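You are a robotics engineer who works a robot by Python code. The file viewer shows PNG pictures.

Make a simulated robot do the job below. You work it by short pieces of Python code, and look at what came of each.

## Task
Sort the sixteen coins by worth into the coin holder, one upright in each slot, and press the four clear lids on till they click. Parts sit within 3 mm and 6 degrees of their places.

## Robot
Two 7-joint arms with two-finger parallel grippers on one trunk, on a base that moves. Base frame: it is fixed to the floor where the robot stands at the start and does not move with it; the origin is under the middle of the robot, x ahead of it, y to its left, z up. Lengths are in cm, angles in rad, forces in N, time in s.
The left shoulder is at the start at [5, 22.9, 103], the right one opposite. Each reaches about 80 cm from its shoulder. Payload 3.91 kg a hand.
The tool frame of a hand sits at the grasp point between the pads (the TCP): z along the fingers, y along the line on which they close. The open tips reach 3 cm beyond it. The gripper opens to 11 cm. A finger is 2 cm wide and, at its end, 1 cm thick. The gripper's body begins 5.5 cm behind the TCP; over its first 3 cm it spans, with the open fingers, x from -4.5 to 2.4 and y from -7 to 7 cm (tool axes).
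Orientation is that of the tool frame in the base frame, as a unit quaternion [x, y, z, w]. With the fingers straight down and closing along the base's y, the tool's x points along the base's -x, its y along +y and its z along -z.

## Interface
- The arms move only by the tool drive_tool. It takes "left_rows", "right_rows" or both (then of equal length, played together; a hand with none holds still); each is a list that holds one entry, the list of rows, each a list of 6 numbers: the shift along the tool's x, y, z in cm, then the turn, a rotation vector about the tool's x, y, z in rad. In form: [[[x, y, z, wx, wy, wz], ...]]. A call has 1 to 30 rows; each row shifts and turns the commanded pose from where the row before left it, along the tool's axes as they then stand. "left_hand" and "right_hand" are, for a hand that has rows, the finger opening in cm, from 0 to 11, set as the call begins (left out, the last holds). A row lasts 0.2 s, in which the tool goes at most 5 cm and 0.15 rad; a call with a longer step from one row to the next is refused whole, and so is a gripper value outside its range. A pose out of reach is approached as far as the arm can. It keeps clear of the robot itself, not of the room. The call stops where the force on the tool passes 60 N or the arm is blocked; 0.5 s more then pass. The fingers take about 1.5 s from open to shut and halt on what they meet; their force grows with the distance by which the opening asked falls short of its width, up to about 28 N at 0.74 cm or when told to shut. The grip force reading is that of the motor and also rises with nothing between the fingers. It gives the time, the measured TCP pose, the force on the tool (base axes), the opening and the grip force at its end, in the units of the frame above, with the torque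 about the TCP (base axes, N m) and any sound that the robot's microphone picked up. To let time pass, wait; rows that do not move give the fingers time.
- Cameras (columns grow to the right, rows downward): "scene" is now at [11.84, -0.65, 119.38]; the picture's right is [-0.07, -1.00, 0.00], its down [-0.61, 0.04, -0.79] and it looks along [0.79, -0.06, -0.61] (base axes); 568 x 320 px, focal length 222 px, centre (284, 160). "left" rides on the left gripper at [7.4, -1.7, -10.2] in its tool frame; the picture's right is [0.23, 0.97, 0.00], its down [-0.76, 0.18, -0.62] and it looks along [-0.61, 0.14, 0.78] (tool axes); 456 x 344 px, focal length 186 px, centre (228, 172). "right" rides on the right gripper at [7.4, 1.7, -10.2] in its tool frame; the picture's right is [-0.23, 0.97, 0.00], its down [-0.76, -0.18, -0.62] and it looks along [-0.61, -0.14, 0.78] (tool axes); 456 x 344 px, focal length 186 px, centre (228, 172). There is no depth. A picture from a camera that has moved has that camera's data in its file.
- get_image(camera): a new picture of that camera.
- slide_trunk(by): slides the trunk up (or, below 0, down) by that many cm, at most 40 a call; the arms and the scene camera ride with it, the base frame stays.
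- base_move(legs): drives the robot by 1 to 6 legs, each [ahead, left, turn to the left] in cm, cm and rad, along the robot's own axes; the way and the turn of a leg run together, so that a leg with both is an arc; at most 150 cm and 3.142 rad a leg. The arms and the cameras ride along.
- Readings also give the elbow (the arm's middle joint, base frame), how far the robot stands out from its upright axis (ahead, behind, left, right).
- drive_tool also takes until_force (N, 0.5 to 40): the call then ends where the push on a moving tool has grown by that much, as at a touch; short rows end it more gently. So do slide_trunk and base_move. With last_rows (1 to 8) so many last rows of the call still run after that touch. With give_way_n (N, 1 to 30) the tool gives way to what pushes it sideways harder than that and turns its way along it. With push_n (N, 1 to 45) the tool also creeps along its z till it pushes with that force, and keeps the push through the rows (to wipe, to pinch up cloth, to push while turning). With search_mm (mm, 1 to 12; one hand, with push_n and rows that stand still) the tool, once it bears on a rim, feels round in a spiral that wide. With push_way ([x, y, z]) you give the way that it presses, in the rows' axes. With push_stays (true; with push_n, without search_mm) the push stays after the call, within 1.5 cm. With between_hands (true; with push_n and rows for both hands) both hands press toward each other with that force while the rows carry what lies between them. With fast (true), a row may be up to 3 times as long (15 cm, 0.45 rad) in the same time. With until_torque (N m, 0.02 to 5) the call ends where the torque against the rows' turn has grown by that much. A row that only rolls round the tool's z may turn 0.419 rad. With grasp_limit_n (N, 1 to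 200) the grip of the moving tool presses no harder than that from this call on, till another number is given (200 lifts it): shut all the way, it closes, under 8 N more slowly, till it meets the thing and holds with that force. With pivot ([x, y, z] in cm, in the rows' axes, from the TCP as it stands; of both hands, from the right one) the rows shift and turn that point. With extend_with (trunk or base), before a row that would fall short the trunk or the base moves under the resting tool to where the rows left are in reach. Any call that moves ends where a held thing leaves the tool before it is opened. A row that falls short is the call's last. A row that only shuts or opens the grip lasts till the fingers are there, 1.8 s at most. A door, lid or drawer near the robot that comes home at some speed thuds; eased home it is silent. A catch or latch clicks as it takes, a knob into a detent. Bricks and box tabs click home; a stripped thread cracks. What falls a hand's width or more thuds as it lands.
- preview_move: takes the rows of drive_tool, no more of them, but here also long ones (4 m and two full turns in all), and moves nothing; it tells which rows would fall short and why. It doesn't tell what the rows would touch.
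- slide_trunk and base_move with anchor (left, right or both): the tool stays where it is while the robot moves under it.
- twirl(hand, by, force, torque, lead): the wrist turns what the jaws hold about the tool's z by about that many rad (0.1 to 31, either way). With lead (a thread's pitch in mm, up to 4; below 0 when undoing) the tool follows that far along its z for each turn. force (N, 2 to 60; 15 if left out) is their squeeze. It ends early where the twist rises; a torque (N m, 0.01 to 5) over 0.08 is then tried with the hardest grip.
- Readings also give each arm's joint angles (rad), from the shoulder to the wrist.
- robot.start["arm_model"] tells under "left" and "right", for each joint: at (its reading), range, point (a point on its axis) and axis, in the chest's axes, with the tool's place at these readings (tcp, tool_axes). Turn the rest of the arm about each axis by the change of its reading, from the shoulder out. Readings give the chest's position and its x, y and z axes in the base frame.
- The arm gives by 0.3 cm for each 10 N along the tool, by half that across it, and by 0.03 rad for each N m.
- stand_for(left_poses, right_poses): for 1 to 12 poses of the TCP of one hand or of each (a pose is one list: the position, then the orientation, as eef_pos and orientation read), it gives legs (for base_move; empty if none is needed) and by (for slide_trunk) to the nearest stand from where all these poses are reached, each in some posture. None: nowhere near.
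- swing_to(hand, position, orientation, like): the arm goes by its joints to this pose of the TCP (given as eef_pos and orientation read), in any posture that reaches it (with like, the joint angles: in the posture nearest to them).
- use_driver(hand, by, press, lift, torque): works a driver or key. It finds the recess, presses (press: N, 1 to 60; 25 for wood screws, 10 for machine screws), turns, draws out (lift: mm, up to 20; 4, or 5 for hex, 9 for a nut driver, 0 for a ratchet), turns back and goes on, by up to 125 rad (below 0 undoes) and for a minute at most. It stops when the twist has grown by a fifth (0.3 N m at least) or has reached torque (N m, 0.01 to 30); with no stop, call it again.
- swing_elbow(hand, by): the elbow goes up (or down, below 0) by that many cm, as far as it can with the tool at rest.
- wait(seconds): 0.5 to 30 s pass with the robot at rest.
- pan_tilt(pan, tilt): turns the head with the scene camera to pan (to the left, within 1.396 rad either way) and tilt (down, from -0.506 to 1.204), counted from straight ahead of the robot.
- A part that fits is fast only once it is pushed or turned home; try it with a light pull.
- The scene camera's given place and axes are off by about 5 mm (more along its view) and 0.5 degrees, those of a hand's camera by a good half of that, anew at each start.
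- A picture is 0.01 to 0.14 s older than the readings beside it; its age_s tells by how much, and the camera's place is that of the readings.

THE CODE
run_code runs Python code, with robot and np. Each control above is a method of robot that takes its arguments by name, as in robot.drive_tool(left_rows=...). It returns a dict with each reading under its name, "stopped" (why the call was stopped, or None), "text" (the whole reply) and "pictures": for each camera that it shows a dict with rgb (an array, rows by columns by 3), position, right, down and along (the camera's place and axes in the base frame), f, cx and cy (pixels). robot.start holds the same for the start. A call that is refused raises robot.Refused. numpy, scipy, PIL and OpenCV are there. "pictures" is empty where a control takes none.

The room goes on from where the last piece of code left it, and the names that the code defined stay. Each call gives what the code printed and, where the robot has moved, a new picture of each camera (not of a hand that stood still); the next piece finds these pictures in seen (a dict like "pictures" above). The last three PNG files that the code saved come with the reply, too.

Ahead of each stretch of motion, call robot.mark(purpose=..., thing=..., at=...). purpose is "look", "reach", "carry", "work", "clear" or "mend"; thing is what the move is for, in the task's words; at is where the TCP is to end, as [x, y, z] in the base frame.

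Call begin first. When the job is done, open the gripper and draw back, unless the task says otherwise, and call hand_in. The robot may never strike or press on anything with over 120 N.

Request:
begin()

```text
The code runs in /workdir/runs/start0.
t: 0.0
left_eef_pos: [48.1, -0.55, 110.24]
left_orientation: [0.0, 1.0, 0.0, 0.0]
left_force: [-0.3, 0.8, -0.5]
left_moment: [0.02, -0.03, 0.02]
left_finger_gap: 11.0
left_grasp_force: 0.1
left_joint angles: [2.028, 0.04, -1.391, 0.983, -1.274, 1.972, -2.096]
left_elbow: [32.82, 22.23, 117.06]
right_eef_pos: [30.69, -28.09, 109.48]
right_orientation: [0.001, 1.0, -0.001, 0.0]
right_force: [-0.3, -0.4, -0.1]
right_moment: [-0.02, -0.03, 0.0]
right_finger_gap: 11.0
right_grasp_force: 0.1
right_joint angles: [-0.094, 2.204, 0.695, 1.99, -0.756, 1.735, -2.388]
right_elbow: [8.08, -47.31, 122.11]
trunk travel left (down, up): [-25.0, 25.3]
robot x, y, heading: [-0.1, 0.02, 0.002]
stands out: [52.8, 29.5, 29.5, 54.6]
chest position: [-0.04, -0.03, 103.03]
chest axes: [[1.0, 0.0, 0.0], [0.0, 1.0, 0.0], [0.0, 0.0, 1.0]]
head pan, tilt: [-0.072, 0.66]
at 0 s; pictures: scene, right, left
```

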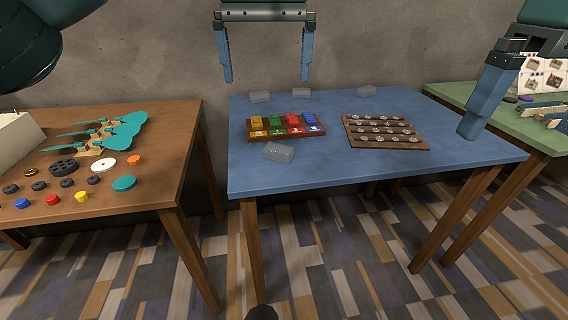

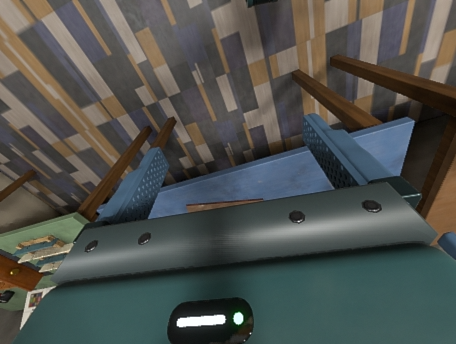

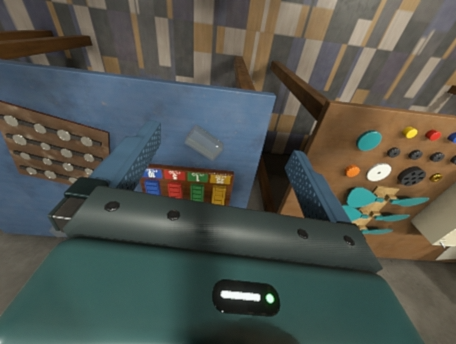

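```python
from PIL import Image
import json
print(robot.start.keys())
for k,v in robot.start.items():
    if k not in('pictures','text'): print(k,v)
P=robot.start['pictures']
for k in P:
    print(k,{a:b for a,b in P[k].items() if a!='rgb'})
def crop(p,box,s,name):
    im=Image.fromarray(p['rgb']).crop(box); im=im.resize((im.width*s,im.height*s),Image.LANCZOS); im.save(name)
crop(P['scene'],(215,70,455,190),6,'a.png')
crop(P['left'],(0,80,280,240),5,'b.png')
```

```text
dict_keys(['stopped', 'text', 't', 'left_eef_pos', 'left_orientation', 'left_force', 'left_moment', 'left_finger_gap', 'left_grasp_force', 'left_joint angles', 'left_elbow', 'right_eef_pos', 'right_orientation', 'right_force', 'right_moment', 'right_finger_gap', 'right_grasp_force', 'right_joint angles', 'right_elbow', 'trunk travel left (down, up)', 'robot x, y, heading', 'stands out', 'chest position', 'chest axes', 'head pan, tilt', 'pictures', 'arm_model'])
stopped None
t 0.0
left_eef_pos [48.1, -0.55, 110.24]
left_orientation [0.0, 1.0, 0.0, 0.0]
left_force [-0.3, 0.8, -0.5]
left_moment [0.02, -0.03, 0.02]
left_finger_gap 11.0
left_grasp_force 0.1
left_joint angles [2.028, 0.04, -1.391, 0.983, -1.274, 1.972, -2.096]
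left_elbow [32.82, 22.23, 117.06]
right_eef_pos [30.69, -28.09, 109.48]
right_orientation [0.001, 1.0, -0.001, 0.0]
right_force [-0.3, -0.4, -0.1]
right_moment [-0.02, -0.03, 0.0]
right_finger_gap 11.0
right_grasp_force 0.1
right_joint angles [-0.094, 2.204, 0.695, 1.99, -0.756, 1.735, -2.388]
right_elbow [8.08, -47.31, 122.11]
trunk travel left (down, up) [-25.0, 25.3]
robot x, y, heading [-0.1, 0.02, 0.002]
stands out [52.8, 29.5, 29.5, 54.6]
chest position [-0.04, -0.03, 103.03]
chest axes [[1.0, 0.0, 0.0], [0.0, 1.0, 0.0], [0.0, 0.0, 1.0]]
head pan, tilt [-0.072, 0.66]
arm_model {'left': {'at': [2.0272, 0.03979, -1.39155, 0.98245, -1.27496, 1.97309, -2.09579], 'range': [[-1.15192, 2.96706], [-0.40143, 2.56563], [-2.56563, 2.56563], [0.03491, 2.51327], [-2.86234, 2.86234], [-2.00713, 2.00713], [-3.00197, 3.00197]], 'point': [[5.0, 16.46, 0.0], [5.0, 22.9, 0.0], [13.34, 23.27, 4.1], [32.72, 22.17, 14.01], [38.69, 15.68, 18.31], [48.11, -0.55, 26.3], [48.11, -0.56, 20.8]], 'axis': [[0.0, -1.0, 0.0], [-0.4408, 0.0, 0.8976], [-0.8969, -0.0397, -0.4404], [0.4401, -0.1781, -0.8801], [-0.4616, 0.7959, -0.3919], [0.8651, 0.5016, -0.0003], [0.0, 0.0005, 1.0]], 'slides': [False, False, False, False, False, False, False], 'tcp': [48.11, -0.56, 7.3], 'tool_axes': [[-1.0, -0.0004, 0.0], [-0.0004, 1.0, -0.0005], [0.0, -0.0005, -1.0]]}, 'right': {'at': [-0.09442, 2.20383, 0.69534, 1.98915, -0.7559, 1.73503, -2.38831], 'range': [[-1.15192, 2.96706], [-0.40143, 2.56563], [-2.56563, 2.56563], [0.03491, 2.51327], [-2.86234, 2.86234], [-2.00713, 2.00713], [-3.00197, 3.00197]], 'point': [[5.0, -16.46, 0.0], [5.0, -22.9, 0.0], [5.52, -30.4, 5.48], [8.35, -47.14, 19.14], [16.03, -41.83, 22.16], [30.73, -28.09, 25.51], [30.73, -28.08, 20.01]], 'axis': [[0.0, -1.0, 0.0], [-0.9956, 0.0, 0.0942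], [0.0557, -0.8062, 0.589], [-0.5795, 0.4542, 0.6766], [0.7203, 0.6738, 0.1646], [-0.6832, 0.7303, 0.0], [0.0007, 0.0007, -1.0]], 'slides': [False, False, False, False, False, False, False], 'tcp': [30.74, -28.07, 6.51], 'tool_axes': [[-1.0, 0.0011, -0.0007], [0.0011, 1.0, 0.0007], [0.0007, 0.0007, -1.0]]}}
scene {'position': array([ 11.84,  -0.65, 119.38]), 'right': array([-0.0721, -0.9974,  0.    ]), 'down': array([-0.611 ,  0.0442, -0.7904]), 'along': array([ 0.7883, -0.057 , -0.6126]), 'f': 221.8, 'cx': 284.0, 'cy': 160.0, 'age_s': 0.034}
right {'position': array([ 23.5 , -26.39, 119.86]), 'right': array([2.280e-01, 9.737e-01, 8.000e-04]), 'down': array([ 0.7601, -0.1785,  0.6247]), 'along': array([ 0.6084, -0.1419, -0.7808]), 'f': 186.4, 'cx': 228.0, 'cy': 172.0, 'age_s': 0.036}
left {'position': array([ 40.79,  -2.27, 120.5 ]), 'right': array([-0.2267,  0.9739, -0.0015]), 'down': array([0.7616, 0.1782, 0.6231]), 'along': array([ 0.6071,  0.1402, -0.7821]), 'f': 186.4, 'cx': 228.0, 'cy': 172.0, 'age_s': 0.032}
at 0 s; pictures: a.png, b.png
```

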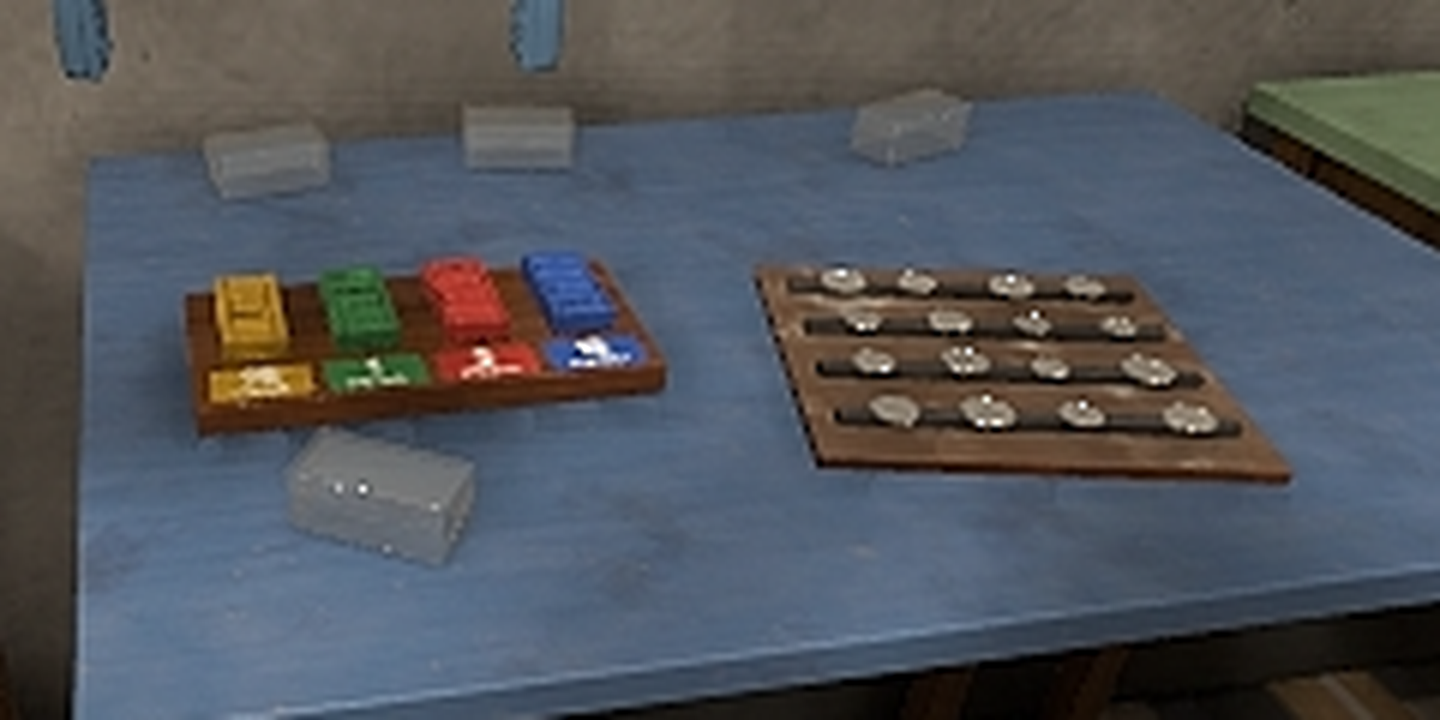

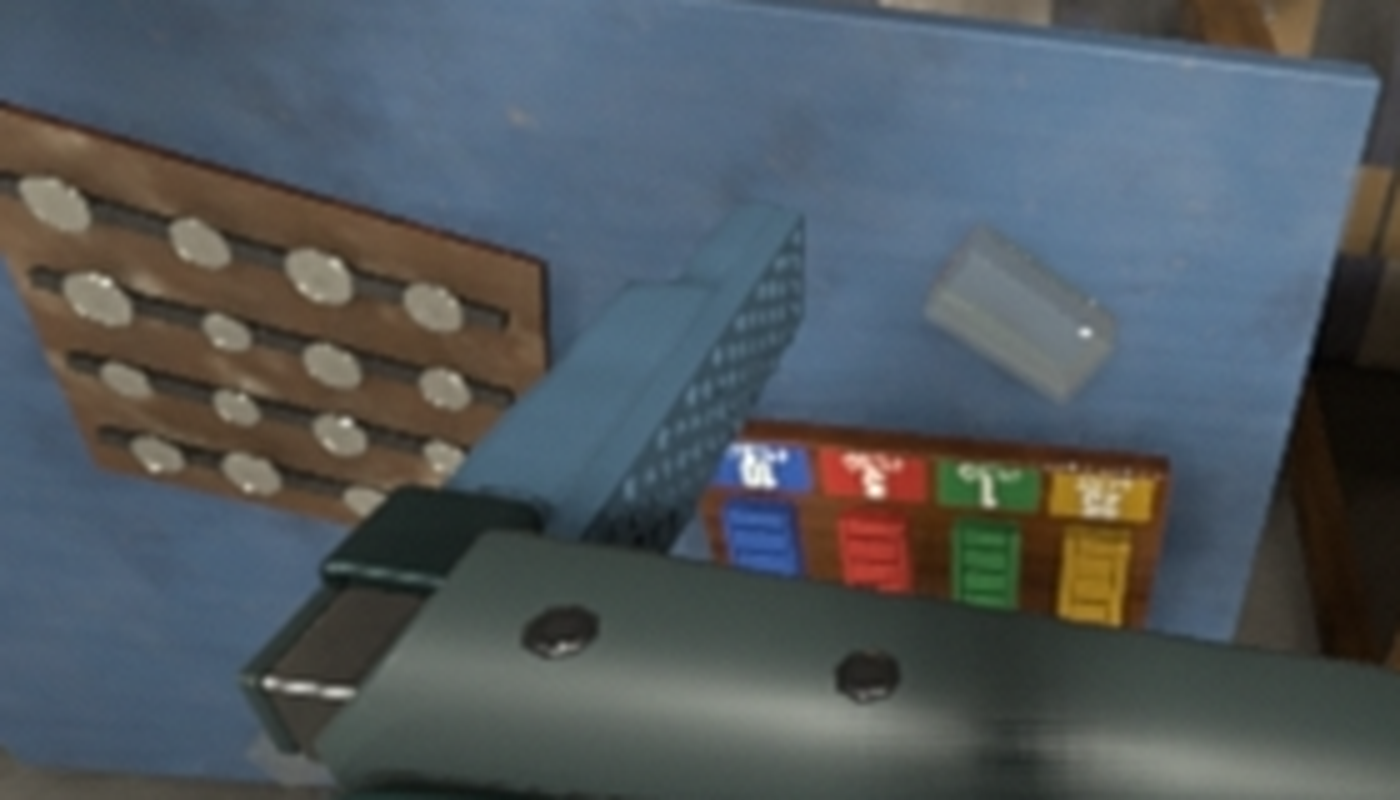

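```python
from scipy.spatial.transform import Rotation as Rot
import cv2
np.set_printoptions(precision=3,suppress=True,linewidth=160)
def ray(p,u,v):
    d=np.array(p['along'])+(u-p['cx'])/p['f']*np.array(p['right'])+(v-p['cy'])/p['f']*np.array(p['down'])
    return np.array(p['position'],float),d/np.linalg.norm(d)
def onz(p,u,v,z):
    o,d=ray(p,u,v); return o+d*(z-o[2])/d[2]
def proj(p,X):
    d=np.asarray(X,float)-np.array(p['position']); z=d@np.array(p['along'])
    return np.stack([p['cx']+p['f']*(d@np.array(p['right']))/z,p['cy']+p['f']*(d@np.array(p['down']))/z],-1)
def tri(obs):
    A=np.zeros((3,3));b=np.zeros(3)
    for p,u,v in obs:
        o,d=ray(p,u,v);M=np.eye(3)-np.outer(d,d);A+=M;b+=M@o
    X=np.linalg.solve(A,b)
    return X,[proj(p,X)-[u,v] for p,u,v in obs]
S=P['scene'];L=P['left']
s=lambda x,y:(S,215+x/6,70+y/6)
l=lambda x,y:(L,x/5,80+y/5)
print('table corner',tri([(S,228,194),l(1378,80)]))
print('holder front left',tri([s(200,410),l(1170,470)]))
print('rack near left',tri([s(820,462),l(545,265)]))
print('rack far right',tri([s(1135,275),l(95,465)]))
for a,b in [((895,408),(433,307)),((988,410),(320,277)),((1080,412),(200,243)),((1190,417),(55,204)),((1083,285),(157,455))]:
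    print('coin',tri([s(*a),l(*b)]))
print('lid',tri([s(380,490),l(1020,315)]))
```

```text
table corner (array([50.131, 10.142, 79.952]), [array([0.162, 0.04 ]), array([0.192, 0.06 ])])
holder front left (array([70.12 ,  6.083, 83.085]), [array([-0.051, -0.005]), array([-0.043, -0.018])])
rack near left (array([ 66.907, -25.39 ,  80.403]), [array([-0.814,  0.305]), array([-1.288, -0.057])])
rack far right (array([ 85.403, -51.577,  80.678]), [array([-0.904,  0.626]), array([-1.946,  0.372])])
coin (array([ 69.473, -30.005,  81.858]), [array([-0.664,  0.311]), array([-1.153,  0.027])])
coin (array([ 69.096, -34.883,  81.714]), [array([-0.776,  0.404]), array([-1.455,  0.051])])
coin (array([ 68.406, -39.54 ,  81.807]), [array([-0.742,  0.423]), array([-1.509,  0.062])])
coin (array([ 68.087, -45.484,  81.406]), [array([-0.782,  0.475]), array([-1.733,  0.07 ])])
coin (array([ 82.761, -46.72 ,  81.587]), [array([-0.616,  0.419]), array([-1.295,  0.241])])
lid (array([63.109, -2.784, 82.624]), [array([0.153, 0.006]), array([0.197, 0.047])])
at 0 s; pictures: none, as the robot has not moved
```

```python
for n,a in dict(l1=(268,165),l2=(520,145),l3=(910,130),l0=(380,500)).items(): print(n,onz(*s(*a),81.5))
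for n,a in dict(fl=(90,157),fr=(1160,92)).items(): print(n,onz(*s(*a),80))
print(onz(S,228,194,80),onz(S,529,155,80))
for n,a in dict(a=(200,410),b=(665,365),c=(600,262),d=(185,297)).items(): print(n,onz(*s(*a),82.3))
for n,a in dict(y=(250,305),g=(358,298),r=(462,290),b=(565,282)).items(): print(n,onz(*s(*a),83.5))
for n,a in dict(a=(820,462),b=(1290,475),c=(1135,275),d=(755,266)).items(): print(n,onz(*s(*a),80.6))
print(onz(S,178,202,80),onz(S,200,99,80),onz(S,553,151,80),onz(S,423,84,80))
for n,a in dict(leg=(262,305),).items(): print(n,onz(S,*a,0))
help(robot.drive_tool)
```

```text
l1 [105.927   3.233  81.5  ]
l2 [108.435 -15.638  81.5  ]
l3 [109.305 -46.049  81.5  ]
l0 [63.851 -2.763 81.5  ]
fl [112.221  17.051  80.   ]
fr [120.208 -72.358  80.   ]
[50.097 10.17  80.   ] [ 59.672 -77.434  80.   ]
a [71.373  6.211 82.3  ]
b [ 74.17  -18.942  82.3  ]
c [ 86.902 -17.689  82.3  ]
d [84.078  7.788 82.3  ]
y [80.492  3.758 83.5  ]
g [80.899 -2.415 83.5  ]
r [81.454 -8.48  83.5  ]
b [ 82.025 -14.611  83.5  ]
a [ 66.771 -25.569  80.6  ]
b [ 63.909 -49.004  80.6  ]
c [ 86.034 -52.291  80.6  ]
d [ 89.046 -28.379  80.6  ]
[48.368 21.463 80.   ] [109.85   30.097  80.   ] [ 61.064 -86.695  80.   ] [121.588 -80.985  80.   ]
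leg [53.703  6.837  0.   ]
Help on function call in module __main__:

call(**given)
at 0 s; pictures: none, as the robot has not moved
```

```python
Rr=P['right']
print(tri([(S,261,305),(Rr,263,5)]))
for z in (0,10,20,30): print(z,onz(S,261,305,z),onz(Rr,263,5,z))
def Rdown(yaw,tilt=0):
    # yaw: rotation about base z from default
    return Rot.from_euler('z',yaw)*Rot.from_quat([0,1,0,0])
def pose(p,R): return list(map(float,p))+list(map(float,R.as_quat()))
for yaw in (np.pi/2,-np.pi/2):
    ps=[pose(p,Rdown(yaw+0.0)) for p in [(68,-45.5,85),(69.5,-30,85),(83,-47,85),(85,-32,85),(77,4,86),(84,4,86),(78,-15,86),(85,-15,86)]]
    try: print(yaw,robot.stand_for(right_poses=ps))
    except Exception as e: print(e)
for p in [(106,3,84),(108.5,-15.6,84),(109,-46,84)]:
    for h in('left','right'):
        try: print(p,h,robot.stand_for(**{h+'_poses':[pose(p,Rdown(np.pi/2))]})['text'])
        except Exception as e: print(e)
crop(S,(0,0,568,320),3,'a.png');crop(Rr,(0,0,456,344),3,'b.png')
```

```text
(array([24.846, -8.497, 73.92 ]), [array([62.637, 14.026]), array([61.571, -1.498])])
0 [53.737  7.312  0.   ] [20.837 -8.429  0.   ]
10 [50.227  6.645 10.   ] [21.059 -9.927 10.   ]
20 [46.718  5.978 20.   ] [ 21.281 -11.426  20.   ]
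30 [43.208  5.311 30.   ] [ 21.503 -12.924  30.   ]
1.5707963267948966 {'stopped': None, 'text': 'legs: [[22.5, -7.5, 0.0], [0.0, 0.0, 0.524]]\nby: 0.0', 'legs': [[22.5, -7.5, 0.0], [0.0, 0.0, 0.524]], 'by': 0.0, 'pictures': {}}
-1.5707963267948966 {'stopped': None, 'text': 'legs: [[22.5, -7.5, 0.0], [0.0, 0.0, 0.524]]\nby: 0.0', 'legs': [[22.5, -7.5, 0.0], [0.0, 0.0, 0.524]], 'by': 0.0, 'pictures': {}}
(106, 3, 84) left legs: [[30.0, -22.5, 0.0], [0.0, 0.0, -1.047]]
by: 0.0
(106, 3, 84) right legs: [[37.5, -30.0, 0.0], [0.0, 0.0, 1.571]]
by: -10.0
(108.5, -15.6, 84) left legs: [[30.0, -22.5, 0.0], [0.0, 0.0, -1.047]]
by: 0.0
(108.5, -15.6, 84) right legs: [[37.5, -30.0, 0.0], [0.0, 0.0, 1.571]]
by: -10.0
(109, -46, 84) left legs: [[37.5, -45.0, 0.0], [0.0, 0.0, -1.047]]
by: -10.0
(109, -46, 84) right legs: [[37.5, -45.0, 0.0], [0.0, 0.0, 1.571]]
by: -10.0
at 0 s; pictures: scene, a.png, b.png
```

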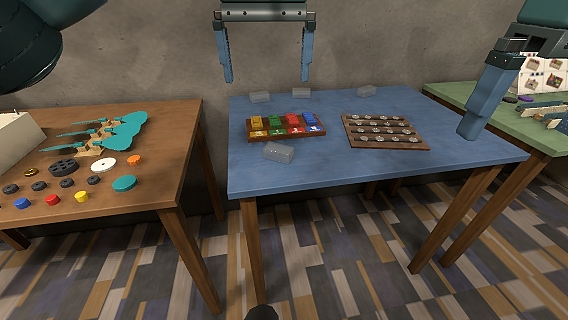

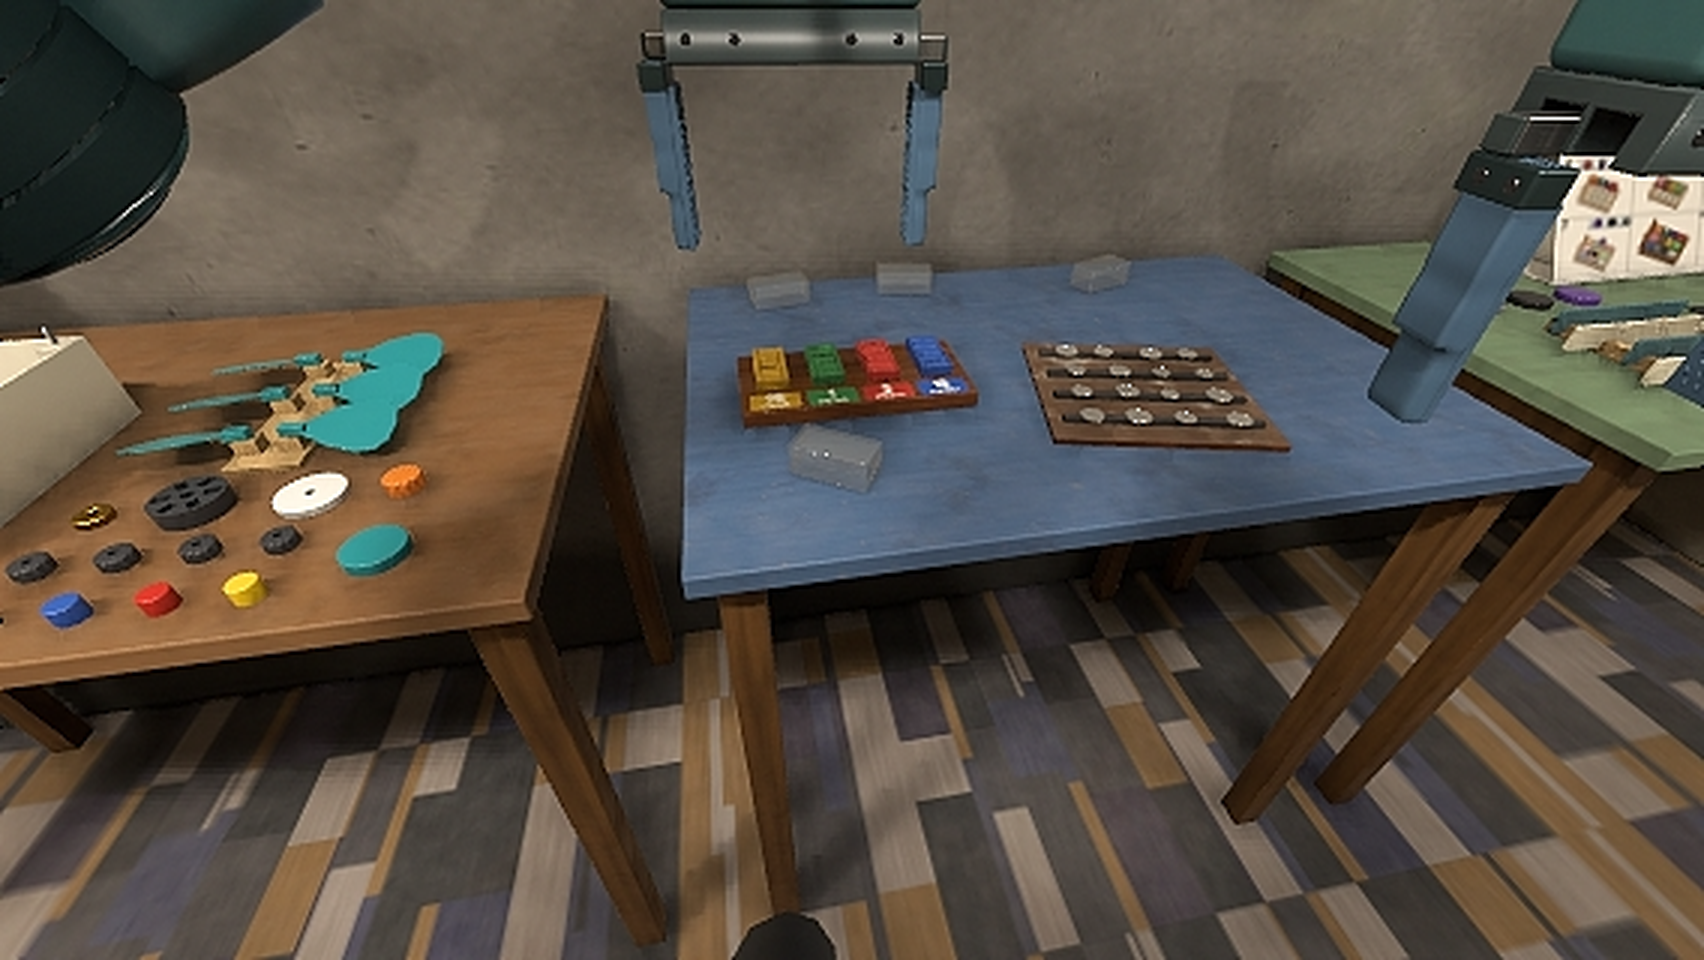

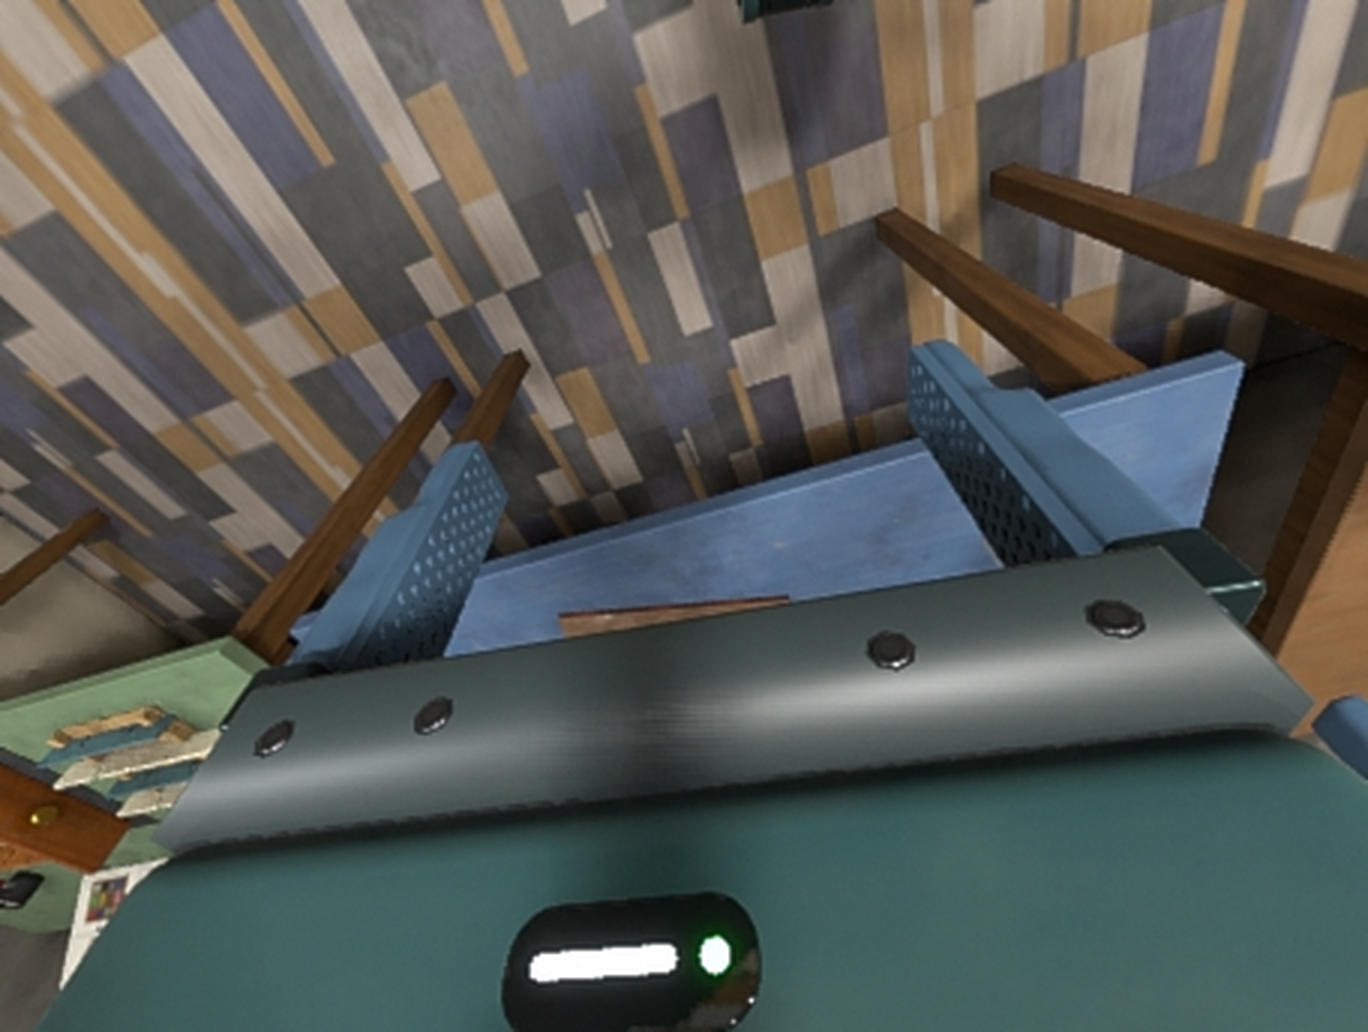

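```python
robot.mark(purpose="look",thing="room for the base at the table")
r=robot.pan_tilt(pan=-0.072,tilt=1.2)
print(r['text'])
S2=robot.get_image(camera='scene')['pictures']['scene']
print({a:b for a,b in S2.items() if a!='rgb'})
crop(S2,(0,0,568,320),3,'a.png')
```

```text
t: 1.4
left_eef_pos: [48.1, -0.55, 110.24]
left_orientation: [0.0, 1.0, 0.0, 0.0]
left_force: [0.0, 0.0, 0.4]
left_moment: [0.0, -0.01, -0.03]
left_finger_gap: 11.0
left_grasp_force: 0.0
left_joint angles: [2.028, 0.04, -1.391, 0.983, -1.274, 1.972, -2.096]
left_elbow: [32.82, 22.23, 117.06]
right_eef_pos: [30.69, -28.09, 109.48]
right_orientation: [0.001, 1.0, -0.001, 0.0]
right_force: [1.2, -0.1, -0.1]
right_moment: [0.02, -0.03, 0.0]
right_finger_gap: 11.0
right_grasp_force: 0.1
right_joint angles: [-0.094, 2.204, 0.695, 1.99, -0.756, 1.735, -2.388]
right_elbow: [8.08, -47.31, 122.11]
trunk travel left (down, up): [-25.0, 25.3]
robot x, y, heading: [-0.1, 0.02, 0.002]
stands out: [52.8, 29.5, 29.5, 54.6]
chest position: [-0.04, -0.03, 103.03]
chest axes: [[1.0, 0.0, 0.0], [0.0, 1.0, 0.0], [0.0, 0.0, 1.0]]
head pan, tilt: [-0.072, 1.201]
{'position': array([  8.63,  -0.42, 115.31]), 'right': array([-0.072, -0.997,  0.   ]), 'down': array([-0.93 ,  0.067, -0.362]), 'along': array([ 0.361, -0.026, -0.932]), 'f': 221.8, 'cx': 284.0, 'cy': 160.0, 'age_s': 0.033}
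at 1 s; pictures: scene, a.png
```

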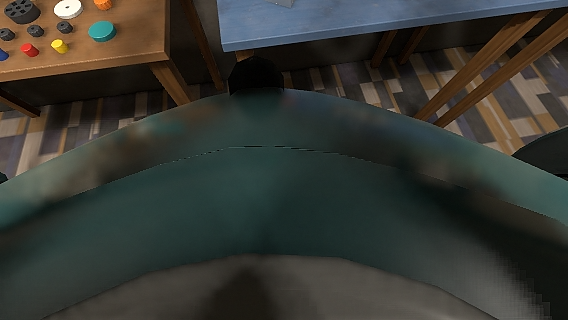

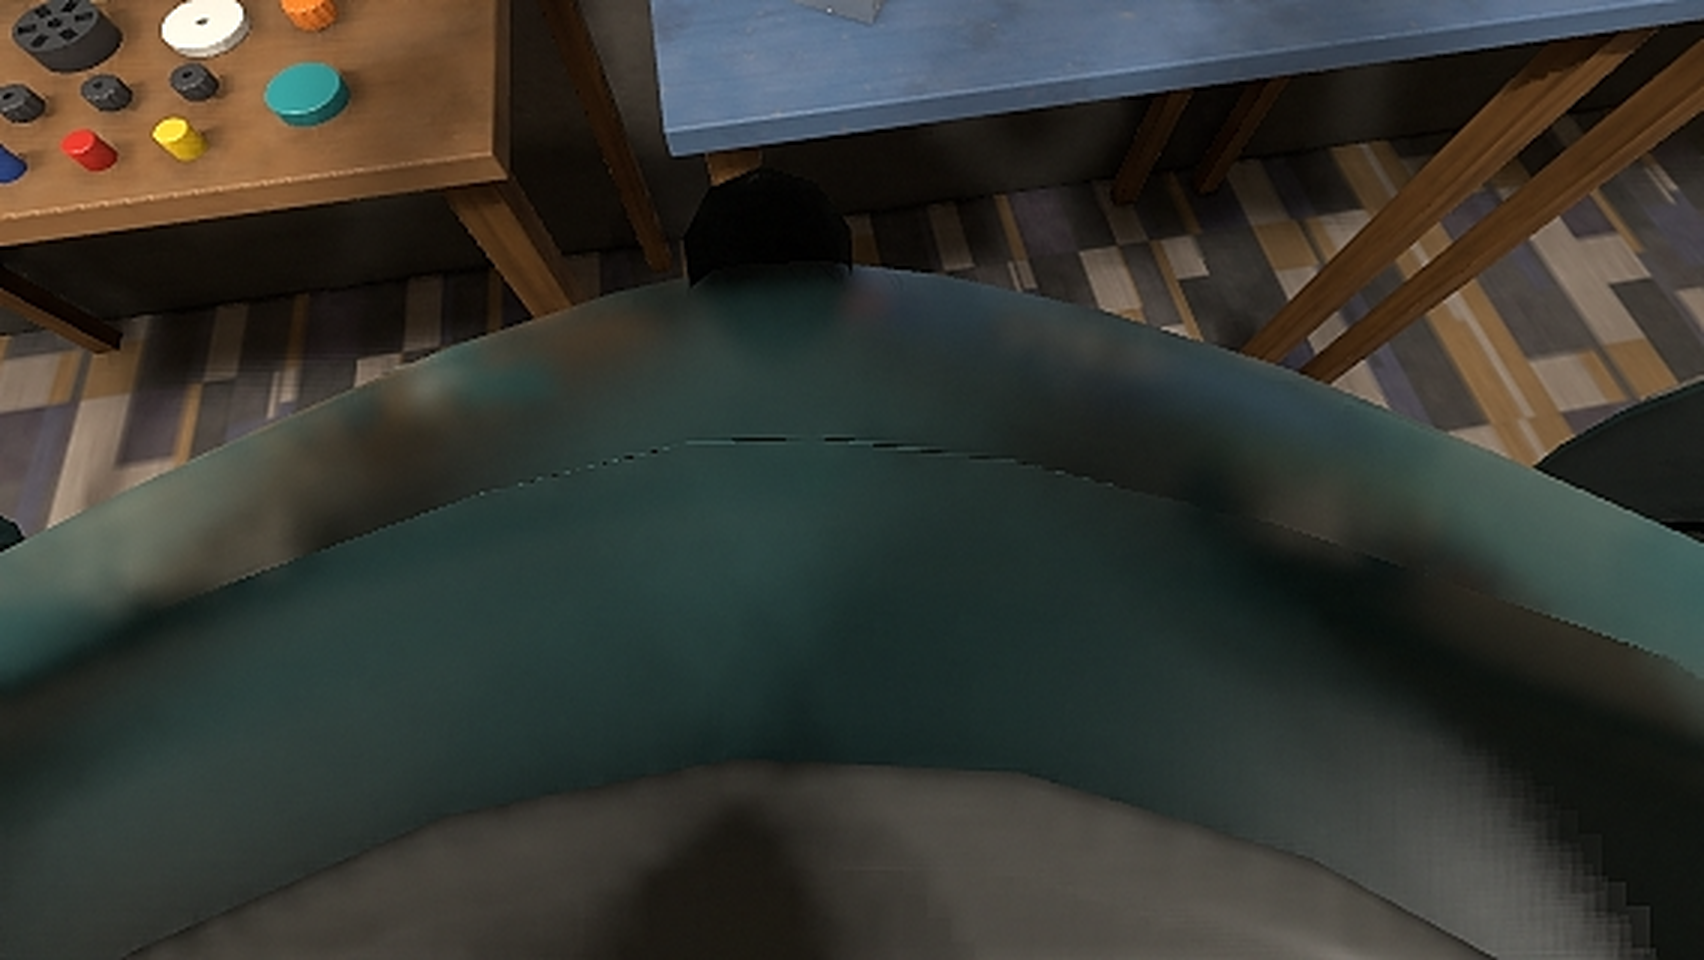

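```python
for z in (0,15,30,60):
    print(z,[onz(Rr,u,0,z)[:2].round(0).tolist() for u in (150,200,228,248,277,300,350,400)])
crop(Rr,(200,0,340,40),10,'a.png')
print(onz(S,250,304,109),onz(S2,256,57,109),tri([(S,261,304),(S2,254,56)]))
```

```text
0 [[7.0, -60.0], [12.0, -37.0], [15.0, -24.0], [17.0, -15.0], [21.0, -2.0], [23.0, 9.0], [28.0, 32.0], [34.0, 55.0]]
15 [[9.0, -56.0], [14.0, -36.0], [16.0, -25.0], [18.0, -17.0], [21.0, -5.0], [23.0, 4.0], [28.0, 25.0], [33.0, 45.0]]
30 [[11.0, -52.0], [15.0, -35.0], [17.0, -25.0], [19.0, -18.0], [21.0, -8.0], [23.0, 0.0], [27.0, 17.0], [31.0, 35.0]]
60 [[15.0, -43.0], [18.0, -32.0], [19.0, -25.0], [20.0, -21.0], [22.0, -14.0], [23.0, -9.0], [26.0, 3.0], [29.0, 14.0]]
[ 15.553   0.499 109.   ] [ 15.249   0.146 109.   ] (array([ 15.625,   0.156, 108.695]), [array([-2.195,  0.268]), array([ 2.408, -0.102])])
at 1 s; pictures: a.png
```

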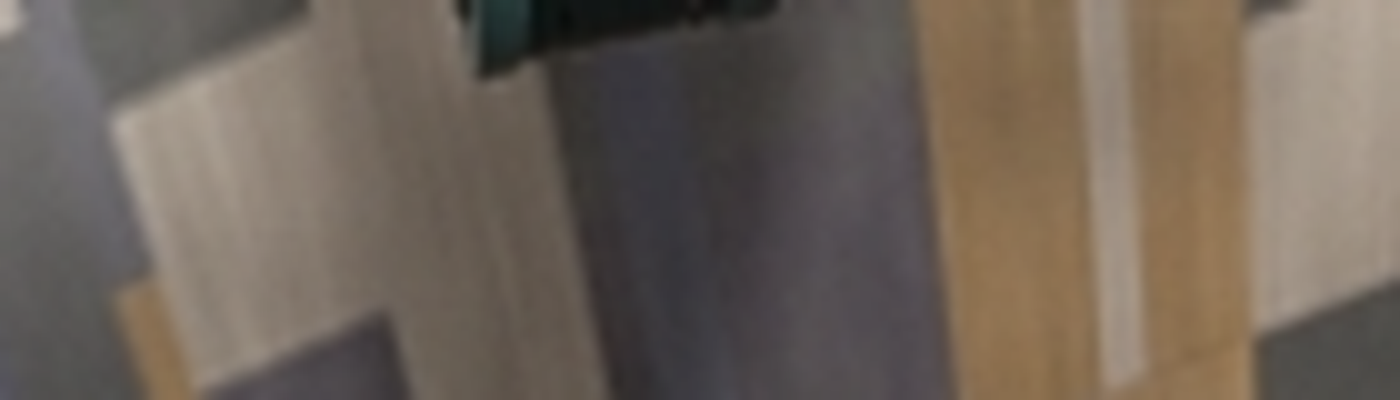

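```python
AM=robot.start['arm_model']
def fk(h,q,full=False):
    m=AM[h];R=np.eye(3);t=np.zeros(3);pts=[];axs=[]
    for i in range(7):
        p=np.array(m['point'][i]);a=np.array(m['axis'][i]);a=a/np.linalg.norm(a)
        pts.append(R@p+t);axs.append(R@a)
        Ri=Rot.from_rotvec(a*(q[i]-m['at'][i])).as_matrix()
        t=R@(p-Ri@p)+t;R=R@Ri
    X=R@np.array(m['tcp'])+t;Rt=R@np.array(m['tool_axes']).T
    return (X,Rt,np.array(pts),np.array(axs)) if full else (X,Rt)
def ik(h,X,Rt,q0,it=80):
    q=np.array(q0,float);rg=np.array(AM[h]['range'])
    for _ in range(it):
        x,R,pts,axs=fk(h,q,True)
        e=np.r_[X-x,20*Rot.from_matrix(Rt@R.T).as_rotvec()]
        if np.linalg.norm(e)<0.01:break
        J=np.vstack([np.cross(axs,x-pts).T,20*axs.T])
        dq=J.T@np.linalg.solve(J@J.T+4*np.eye(6),e)
        dq*=min(1,0.3/np.abs(dq).max())
        q=np.clip(q+dq,rg[:,0]+0.03,rg[:,1]-0.03)
    return q,np.linalg.norm(e)
def toChest(X,R,st):
    Rb=Rot.from_euler('z',st[2]).as_matrix()
    return Rb.T@(np.array(X)-[st[0],st[1],st[3]]),Rb.T@R
def Rtool(head,tilt):
    # head: compass direction of the tool's +x (camera side); tilt>0: fingers swing toward the camera side (camera side goes up)
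    c,s_=np.cos(head),np.sin(head);f=np.array([c,s_,0]);u=np.array([0,0,1.])
    z=-u*np.cos(tilt)+f*np.sin(tilt);x=f*np.cos(tilt)+u*np.sin(tilt)
    return np.stack([x,np.cross(z,x),z],1)
d2r=np.pi/180
for st in [(30,-20,0.1,103),(28,-12,0.1,103),(28,-12,0.1,112),(29,-16,0.3,108)]:
    print(st)
    q=np.array(AM['right']['at']);q[6]=0
    for nm,X,R in [('pickL',(68,-45.5,84),Rtool(np.pi/2-0.12,-15*d2r)),('pickL',(85,-32,84),Rtool(np.pi/2-0.12,-15*d2r)),('pickL',(83,-47,84),Rtool(np.pi/2-0.12,-15*d2r)),
                   ('place',(75,-15,86),Rtool(0.1,72*d2r)),('place',(74,4,86),Rtool(0.1,72*d2r)),('place',(81,4,86),Rtool(0.1,72*d2r)),
                   ('pickR',(68,-45.5,84),Rtool(-np.pi/2-0.12,-15*d2r)),('pickR',(85,-32,84),Rtool(-np.pi/2-0.12,-15*d2r))]:
        q,e=ik('right',*toChest(X,R,st),q)
        print('  ',nm,X,q.round(2),round(e,2),'elbow',(fk('right',q,True)[2][3]+[0,0,st[3]]).round(0))
```

```text
(30, -20, 0.1, 103)
   pickL (68, -45.5, 84) [-0.73  2.32  0.53  2.2  -1.38  1.25 -0.31] 0.0 elbow [ 21. -45. 118.]
   pickL (85, -32, 84) [-1.12  2.54  1.01  1.39 -1.29  1.44 -0.48] 11.33 elbow [ 29. -39. 114.]
   pickL (83, -47, 84) [-1.12  2.4   0.87  1.55 -1.39  1.41 -0.67] 0.01 elbow [ 27. -43. 112.]
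   place (75, -15, 86) [-1.12  2.54  1.02  2.32 -2.75  1.94  2.4 ] 27.42 elbow [ 29. -39. 114.]
   place (74, 4, 86) [-1.12  2.54  1.12  2.15 -2.45  1.98  2.8 ] 50.1 elbow [ 29. -39. 114.]
   place (81, 4, 86) [-1.12  2.54  1.13  2.03 -2.55  1.98  2.56] 51.11 elbow [ 29. -39. 114.]
   pickR (68, -45.5, 84) [-1.12  1.73  1.07  2.2  -1.4   1.27  2.53] 0.01 elbow [ 11. -53. 105.]
   pickR (85, -32, 84) [-1.12  2.54  0.87  1.5  -0.95  0.98  2.39] 1.17 elbow [ 29. -39. 113.]
(28, -12, 0.1, 103)
   pickL (68, -45.5, 84) [-0.65  2.07  0.43  2.1  -1.5   1.36 -0.56] 0.0 elbow [ 16. -50. 114.]
   pickL (85, -32, 84) [-1.12  2.54  0.9   1.33 -1.28  1.41 -0.67] 6.08 elbow [ 29. -39. 113.]
   pickL (83, -47, 84) [-1.1   2.31  0.79  1.42 -1.39  1.39 -0.9 ] 0.0 elbow [ 25. -45. 112.]
   place (75, -15, 86) [-1.12  2.54  0.86  2.32 -2.83  1.68  2.32] 15.0 elbow [ 29. -39. 113.]
   place (74, 4, 86) [-1.12  2.54  1.1   2.19 -2.59  1.98  2.55] 40.64 elbow [ 29. -39. 114.]
   place (81, 4, 86) [-1.12  2.54  1.09  2.03 -2.68  1.84  2.37] 40.75 elbow [ 29. -39. 114.]
   pickR (68, -45.5, 84) [-1.12  1.6   1.09  2.02 -1.37  1.38  2.23] 0.01 elbow [  8. -54. 103.]
   pickR (85, -32, 84) [-1.12  2.44  0.8   1.4  -0.9   1.04  2.17] 0.01 elbow [ 28. -42. 112.]
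(28, -12, 0.1, 112)
   pickL (68, -45.5, 84) [-0.92  2.15  0.4   2.04 -1.65  1.12 -0.45] 0.0 elbow [ 20. -48. 121.]
   pickL (85, -32, 84) [-1.12  2.54  0.72  1.33 -1.24  1.16 -0.64] 11.76 elbow [ 29. -39. 122.]
   pickL (83, -47, 84) [-1.12  2.54  0.38  1.36 -1.13  0.98 -0.93] 0.67 elbow [ 29. -40. 122.]
   place (75, -15, 86) [-1.12  2.54  0.7   2.28  0.07 -1.83 -0.63] 25.93 elbow [ 29. -39. 122.]
   place (74, 4, 86) [-1.12  2.54  0.93  2.19  0.41 -1.98 -0.37] 46.3 elbow [ 29. -39. 122.]
   place (81, 4, 86) [-1.12  2.54  0.94  2.06  0.37 -1.98 -0.52] 48.49 elbow [ 29. -39. 122.]
   pickR (68, -45.5, 84) [-1.12  1.67  0.77  1.96  1.7  -1.07 -0.95] 0.01 elbow [ 10. -54. 113.]
   pickR (85, -32, 84) [-1.12  2.54  0.52  1.36  2.5  -0.76 -1.16] 4.7 elbow [ 29. -40. 122.]
(29, -16, 0.3, 108)
   pickL (68, -45.5, 84) [-0.41  1.68  0.14  2.29 -1.77  1.54 -0.37] 0.01 elbow [  8. -54. 111.]
   pickL (85, -32, 84) [-1.11  2.5   0.65  1.55 -1.26  1.22 -0.48] 0.01 elbow [ 29. -40. 118.]
   pickL (83, -47, 84) [-0.9   2.12  0.45  1.68 -1.45  1.23 -0.69] 0.01 elbow [ 19. -49. 117.]
   place (75, -15, 86) [-1.12  2.54  0.74  2.35 -2.83  1.91  2.56] 18.83 elbow [ 29. -39. 118.]
   place (74, 4, 86) [-1.12  2.54  0.98  2.13 -2.53  1.98  2.73] 39.79 elbow [ 29. -39. 118.]
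   place (81, 4, 86) [-1.12  2.54  0.98  1.99 -2.64  1.89  2.53] 39.38 elbow [ 29. -39. 118.]
   pickR (68, -45.5, 84) [-1.12  1.24  1.01  2.22 -1.57  1.37  2.32] 0.01 elbow [ -2. -53. 103.]
   pickR (85, -32, 84) [-1.12  2.15  0.76  1.66 -1.15  0.93  2.41] 0.01 elbow [ 22. -48. 115.]
at 1 s; pictures: none, as the robot has not moved
```

```python
rng=np.random.default_rng(0)
def margin(h,q):
    rg=np.array(AM[h]['range']);return np.minimum(q-rg[:,0],rg[:,1]-q).min()
def iks(h,X,R,n=25):
    rg=np.array(AM[h]['range']);out=[]
    for i in range(n):
        q0=rg[:,0]+(rg[:,1]-rg[:,0])*rng.random(7);q0[0]=rng.uniform(0,1.5);q0[1]=rng.uniform(0,1.3)
        q,e=ik(h,X,R,q0,50)
        if e<0.05: out.append(q)
    return out
def elb(h,q,st): return fk(h,q,True)[2][3]+[0,0,st[3]]
for st in [(30,-20,0.1,103),(27,-10,0.1,110),(29,-16,0.3,110)]:
    print(st)
    for nm,X,R in [('pickL',(68,-45.5,84),Rtool(np.pi/2-0.12,-15*d2r)),('pickL',(85,-32,84),Rtool(np.pi/2-0.12,-15*d2r)),('pickL',(83,-47,84),Rtool(np.pi/2-0.12,-15*d2r)),
                   ('place',(75,-15,86),Rtool(0.1,72*d2r)),('place',(74,4,86),Rtool(0.1,72*d2r)),('place',(81,4,86),Rtool(0.1,72*d2r)),
                   ('pickR',(68,-45.5,84),Rtool(-np.pi/2-0.12,-15*d2r)),('pickR',(85,-32,84),Rtool(-np.pi/2-0.12,-15*d2r))]:
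        qs=[q for q in iks('right',*toChest(X,R,st),14) if elb('right',q,st)[2]>92 and q[1]<1.5]
        if not qs: print('  ',nm,X,None);continue
        q=max(qs,key=lambda q:margin('right',q))
        print('  ',nm,X,q.round(2),round(margin('right',q),2),'elbow',elb('right',q,st).round(0))
```

```text
(30, -20, 0.1, 103)
   pickL (68, -45.5, 84) [ 1.94  1.08 -2.02  2.2  -1.57  1.63 -0.27] 0.32 elbow [ 21. -49. 108.]
   pickL (85, -32, 84) [ 1.81  0.39 -1.99  1.32 -1.39  1.55 -0.49] 0.46 elbow [ 34. -33. 109.]
   pickL (83, -47, 84) [ 1.28  0.82 -1.16  1.55  1.19 -1.96  2.41] 0.05 elbow [ 27. -44.  97.]
   place (75, -15, 86) [ 1.22  0.26 -1.67  2.09 -0.06 -1.83 -1.49] 0.17 elbow [ 34. -29.  92.]
   place (74, 4, 86) [ 1.25 -0.35 -1.68  1.38  0.03 -1.74 -1.47] 0.05 elbow [ 32. -10.  94.]
   place (81, 4, 86) [ 1.2  -0.33 -1.56  1.2  -0.06 -1.53 -1.58] 0.08 elbow [ 32. -11.  93.]
   pickR (68, -45.5, 84) [ 0.71  1.36 -0.66  2.2   1.62 -1.5  -0.59] 0.31 elbow [ 11. -53.  98.]
   pickR (85, -32, 84) [ 1.67  0.71 -1.74  1.5   1.8  -1.26 -0.61] 0.75 elbow [ 30. -42. 105.]
(27, -10, 0.1, 110)
   pickL (68, -45.5, 84) [ 1.43  1.31 -1.66  2.01 -1.86  1.59 -0.62] 0.42 elbow [ 15. -52. 108.]
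   pickL (85, -32, 84) [ 1.59  0.58 -1.86  1.23 -1.63  1.51 -0.69] 0.5 elbow [ 32. -38. 110.]
   pickL (83, -47, 84) [ 1.8   0.85 -2.23  1.31 -1.51  1.31 -0.93] 0.34 elbow [ 26. -45. 114.]
   place (75, -15, 86) None
   place (74, 4, 86) [ 1.13 -0.02 -1.75  1.64 -0.12 -1.68 -1.41] 0.33 elbow [ 33. -20.  96.]
   place (81, 4, 86) [ 1.6  -0.18 -2.22  1.44  0.39 -1.39 -0.95] 0.22 elbow [ 35. -16. 110.]
   pickR (68, -45.5, 84) [ 0.08  1.36 -0.18  1.91  1.56 -1.41 -1.  ] 0.6 elbow [  7. -53. 103.]
   pickR (85, -32, 84) [ 1.41  0.83 -1.56  1.3   1.7  -1.27 -0.92] 0.73 elbow [ 27. -44. 106.]
(29, -16, 0.3, 110)
   pickL (68, -45.5, 84) [-0.11  1.17  0.02  2.27 -2.08  1.98 -0.55] 0.03 elbow [  6. -51.  98.]
   pickL (85, -32, 84) [ 1.97  0.64 -2.47  1.54 -1.3   1.2  -0.47] 0.1 elbow [ 29. -40. 119.]
   pickL (83, -47, 84) [ 0.77  1.14 -0.77  1.66 -2.06  1.83 -0.8 ] 0.18 elbow [ 16. -50. 101.]
   place (75, -15, 86) None
   place (74, 4, 86) [ 1.38 -0.09 -1.98  1.6   0.23 -1.81 -1.07] 0.2 elbow [ 35. -18. 103.]
   place (81, 4, 86) [ 1.07  0.04 -1.57  1.46 -0.18 -1.61 -1.48] 0.39 elbow [ 32. -22.  95.]
   pickR (68, -45.5, 84) [ 1.88 -0.14  2.1   2.2   1.59  1.27  0.01] 0.26 elbow [ 35. -20. 118.]
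   pickR (85, -32, 84) [ 1.59  1.1  -1.83  1.64  1.73 -1.11 -0.67] 0.73 elbow [ 21. -50. 110.]
at 1 s; pictures: none, as the robot has not moved
```

```python
for st in [(31,-36,0.1,106),(31,-42,0.1,106),(29,-38,-0.1,108)]:
    print(st)
    for nm,X,R in [('pickL',(68,-45.5,84),Rtool(np.pi/2-0.12,-15*d2r)),('pickL',(69,-30,84),Rtool(np.pi/2-0.12,-15*d2r)),('pickL',(83,-47,84),Rtool(np.pi/2-0.12,-15*d2r)),
                   ('place',(75,-15,86),Rtool(0.1,72*d2r)),('place',(74,4,86),Rtool(0.1,72*d2r)),('place',(81,4,86),Rtool(0.1,72*d2r)),
                   ('pickR',(69,-30,84),Rtool(-np.pi/2-0.12,-15*d2r)),('pickR',(83,-47,84),Rtool(-np.pi/2-0.12,-15*d2r))]:
        qs=[q for q in iks('left',*toChest(X,R,st),14) if elb('left',q,st)[2]>92 and q[1]<1.5]
        if not qs: print('  ',nm,X,None);continue
        q=max(qs,key=lambda q:margin('left',q))
        print('  ',nm,X,q.round(2),round(margin('left',q),2),'elbow',elb('left',q,st).round(0))
```

```text
(31, -36, 0.1, 106)
   pickL (68, -45.5, 84) [ 2.01 -0.14 -2.13  1.63 -0.96  0.74  2.76] 0.24 elbow [ 33.  17. 118.]
   pickL (69, -30, 84) [ 1.69  0.49 -1.82  1.92  1.7  -1.11 -0.4 ] 0.59 elbow [ 33.  36. 109.]
   pickL (83, -47, 84) [ 1.5  -0.25 -1.58  0.77 -1.44  1.34  2.35] 0.15 elbow [ 34.  13. 104.]
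   place (75, -15, 86) [ 1.86  0.56 -2.5   2.34 -0.01 -1.54 -0.83] 0.07 elbow [ 31.  38. 112.]
   place (74, 4, 86) [-0.28  1.29 -0.12  2.23 -0.14 -0.68 -1.74] 0.28 elbow [ 4. 53. 97.]
   place (81, 4, 86) [ 1.49  1.31 -1.97  2.02 -0.23 -0.72 -1.29] 0.49 elbow [ 15.  52. 104.]
   pickR (69, -30, 84) [ 1.31  0.2  -1.41  1.79 -1.87  1.98 -0.26] 0.03 elbow [35. 27. 98.]
   pickR (83, -47, 84) None
(31, -42, 0.1, 106)
   pickL (68, -45.5, 84) [ 1.47  0.22 -1.58  1.79  1.52 -1.31 -0.23] 0.62 elbow [ 36.  28. 103.]
   pickL (69, -30, 84) [ 1.95  0.58 -2.14  1.99  1.9  -0.9  -0.6 ] 0.42 elbow [ 30.  38. 115.]
   pickL (83, -47, 84) [ 1.48 -0.04 -1.55  1.02  1.66 -1.35 -0.76] 0.36 elbow [ 36.  20. 103.]
   place (75, -15, 86) [ 0.91  1.12 -1.44  2.35 -0.24 -1.22 -1.54] 0.17 elbow [17. 50. 97.]
   place (74, 4, 86) [-0.47  1.12  0.23  2.11  0.21 -0.48 -2.2 ] 0.41 elbow [ 1. 51. 93.]
   place (81, 4, 86) [ 1.15  1.41 -1.57  1.9  -0.23 -0.5  -1.37] 0.61 elbow [ 11.  53. 103.]
   pickR (69, -30, 84) [ 1.59  0.39 -1.71  1.91 -1.67  1.69 -0.27] 0.31 elbow [ 34.  33. 106.]
   pickR (83, -47, 84) None
(29, -38, -0.1, 108)
   pickL (68, -45.5, 84) [ 1.33  0.32 -1.48  1.79  1.38 -1.37 -0.14] 0.63 elbow [ 34.  31. 101.]
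   pickL (69, -30, 84) [ 0.85  0.68 -0.9   2.05  1.26 -1.71 -0.46] 0.3 elbow [25. 41. 92.]
   pickL (83, -47, 84) [ 1.49  0.12 -1.63  1.07  1.69 -1.27 -0.67] 0.52 elbow [ 36.  25. 105.]
   place (75, -15, 86) [ 0.72  1.19 -1.37  2.38 -0.35 -1.38 -1.45] 0.13 elbow [14. 51. 98.]
   place (74, 4, 86) None
   place (81, 4, 86) [ 1.53 -0.23  2.1   2.01 -0.03 -1.51  1.1 ] 0.17 elbow [ 35.  17. 106.]
   pickR (69, -30, 84) [ 1.41  0.51 -1.58  1.94 -1.77  1.8  -0.17] 0.21 elbow [ 33.  36. 104.]
   pickR (83, -47, 84) [ 1.7  -0.31 -2.25  0.67 -1.08  1.45 -0.72] 0.09 elbow [ 34.  12. 111.]
at 1 s; pictures: none, as the robot has not moved
```

```python
robot.mark(purpose="reach",thing="coins on the rack",at=[76,-41.5,110])
r=robot.base_move(legs=[[28,-41,0]])
print(r['text'])
robot.mark(purpose="look",thing="coins and coin holder")
r=robot.pan_tilt(pan=0.25,tilt=0.7)
def snap(c): return robot.get_image(camera=c)['pictures'][c]
S3=snap('scene');L1=snap('left');R1=snap('right')
crop(S3,(130,70,450,220),5,'a.png');crop(L1,(120,60,456,230),5,'b.png')
```

```text
t: 5.5
left_eef_pos: [76.52, -40.34, 110.27]
left_orientation: [-0.004, 1.0, 0.001, 0.0]
left_force: [-0.2, -0.2, 0.5]
left_moment: [-0.01, -0.01, 0.01]
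left_finger_gap: 11.0
left_grasp_force: 0.1
left_joint angles: [2.028, 0.04, -1.391, 0.983, -1.274, 1.974, -2.096]
left_elbow: [60.9, -17.75, 117.14]
right_eef_pos: [59.29, -67.9, 109.51]
right_orientation: [-0.003, 1.0, 0.001, 0.0]
right_force: [-0.5, -0.1, 0.0]
right_moment: [0.01, 0.0, -0.07]
right_finger_gap: 11.0
right_grasp_force: 0.1
right_joint angles: [-0.094, 2.204, 0.695, 1.99, -0.756, 1.735, -2.388]
right_elbow: [37.26, -87.31, 122.17]
trunk travel left (down, up): [-25.0, 25.3]
robot x, y, heading: [28.67, -39.89, 0.011]
stands out: [52.7, 29.5, 29.5, 54.5]
chest position: [28.5, -40.1, 103.02]
chest axes: [[1.0, 0.0076, 0.0001], [-0.0076, 1.0, -0.0002], [-0.0001, 0.0002, 1.0]]
head pan, tilt: [-0.072, 1.201]
at 7 s; pictures: scene, right, left, a.png, b.png
```

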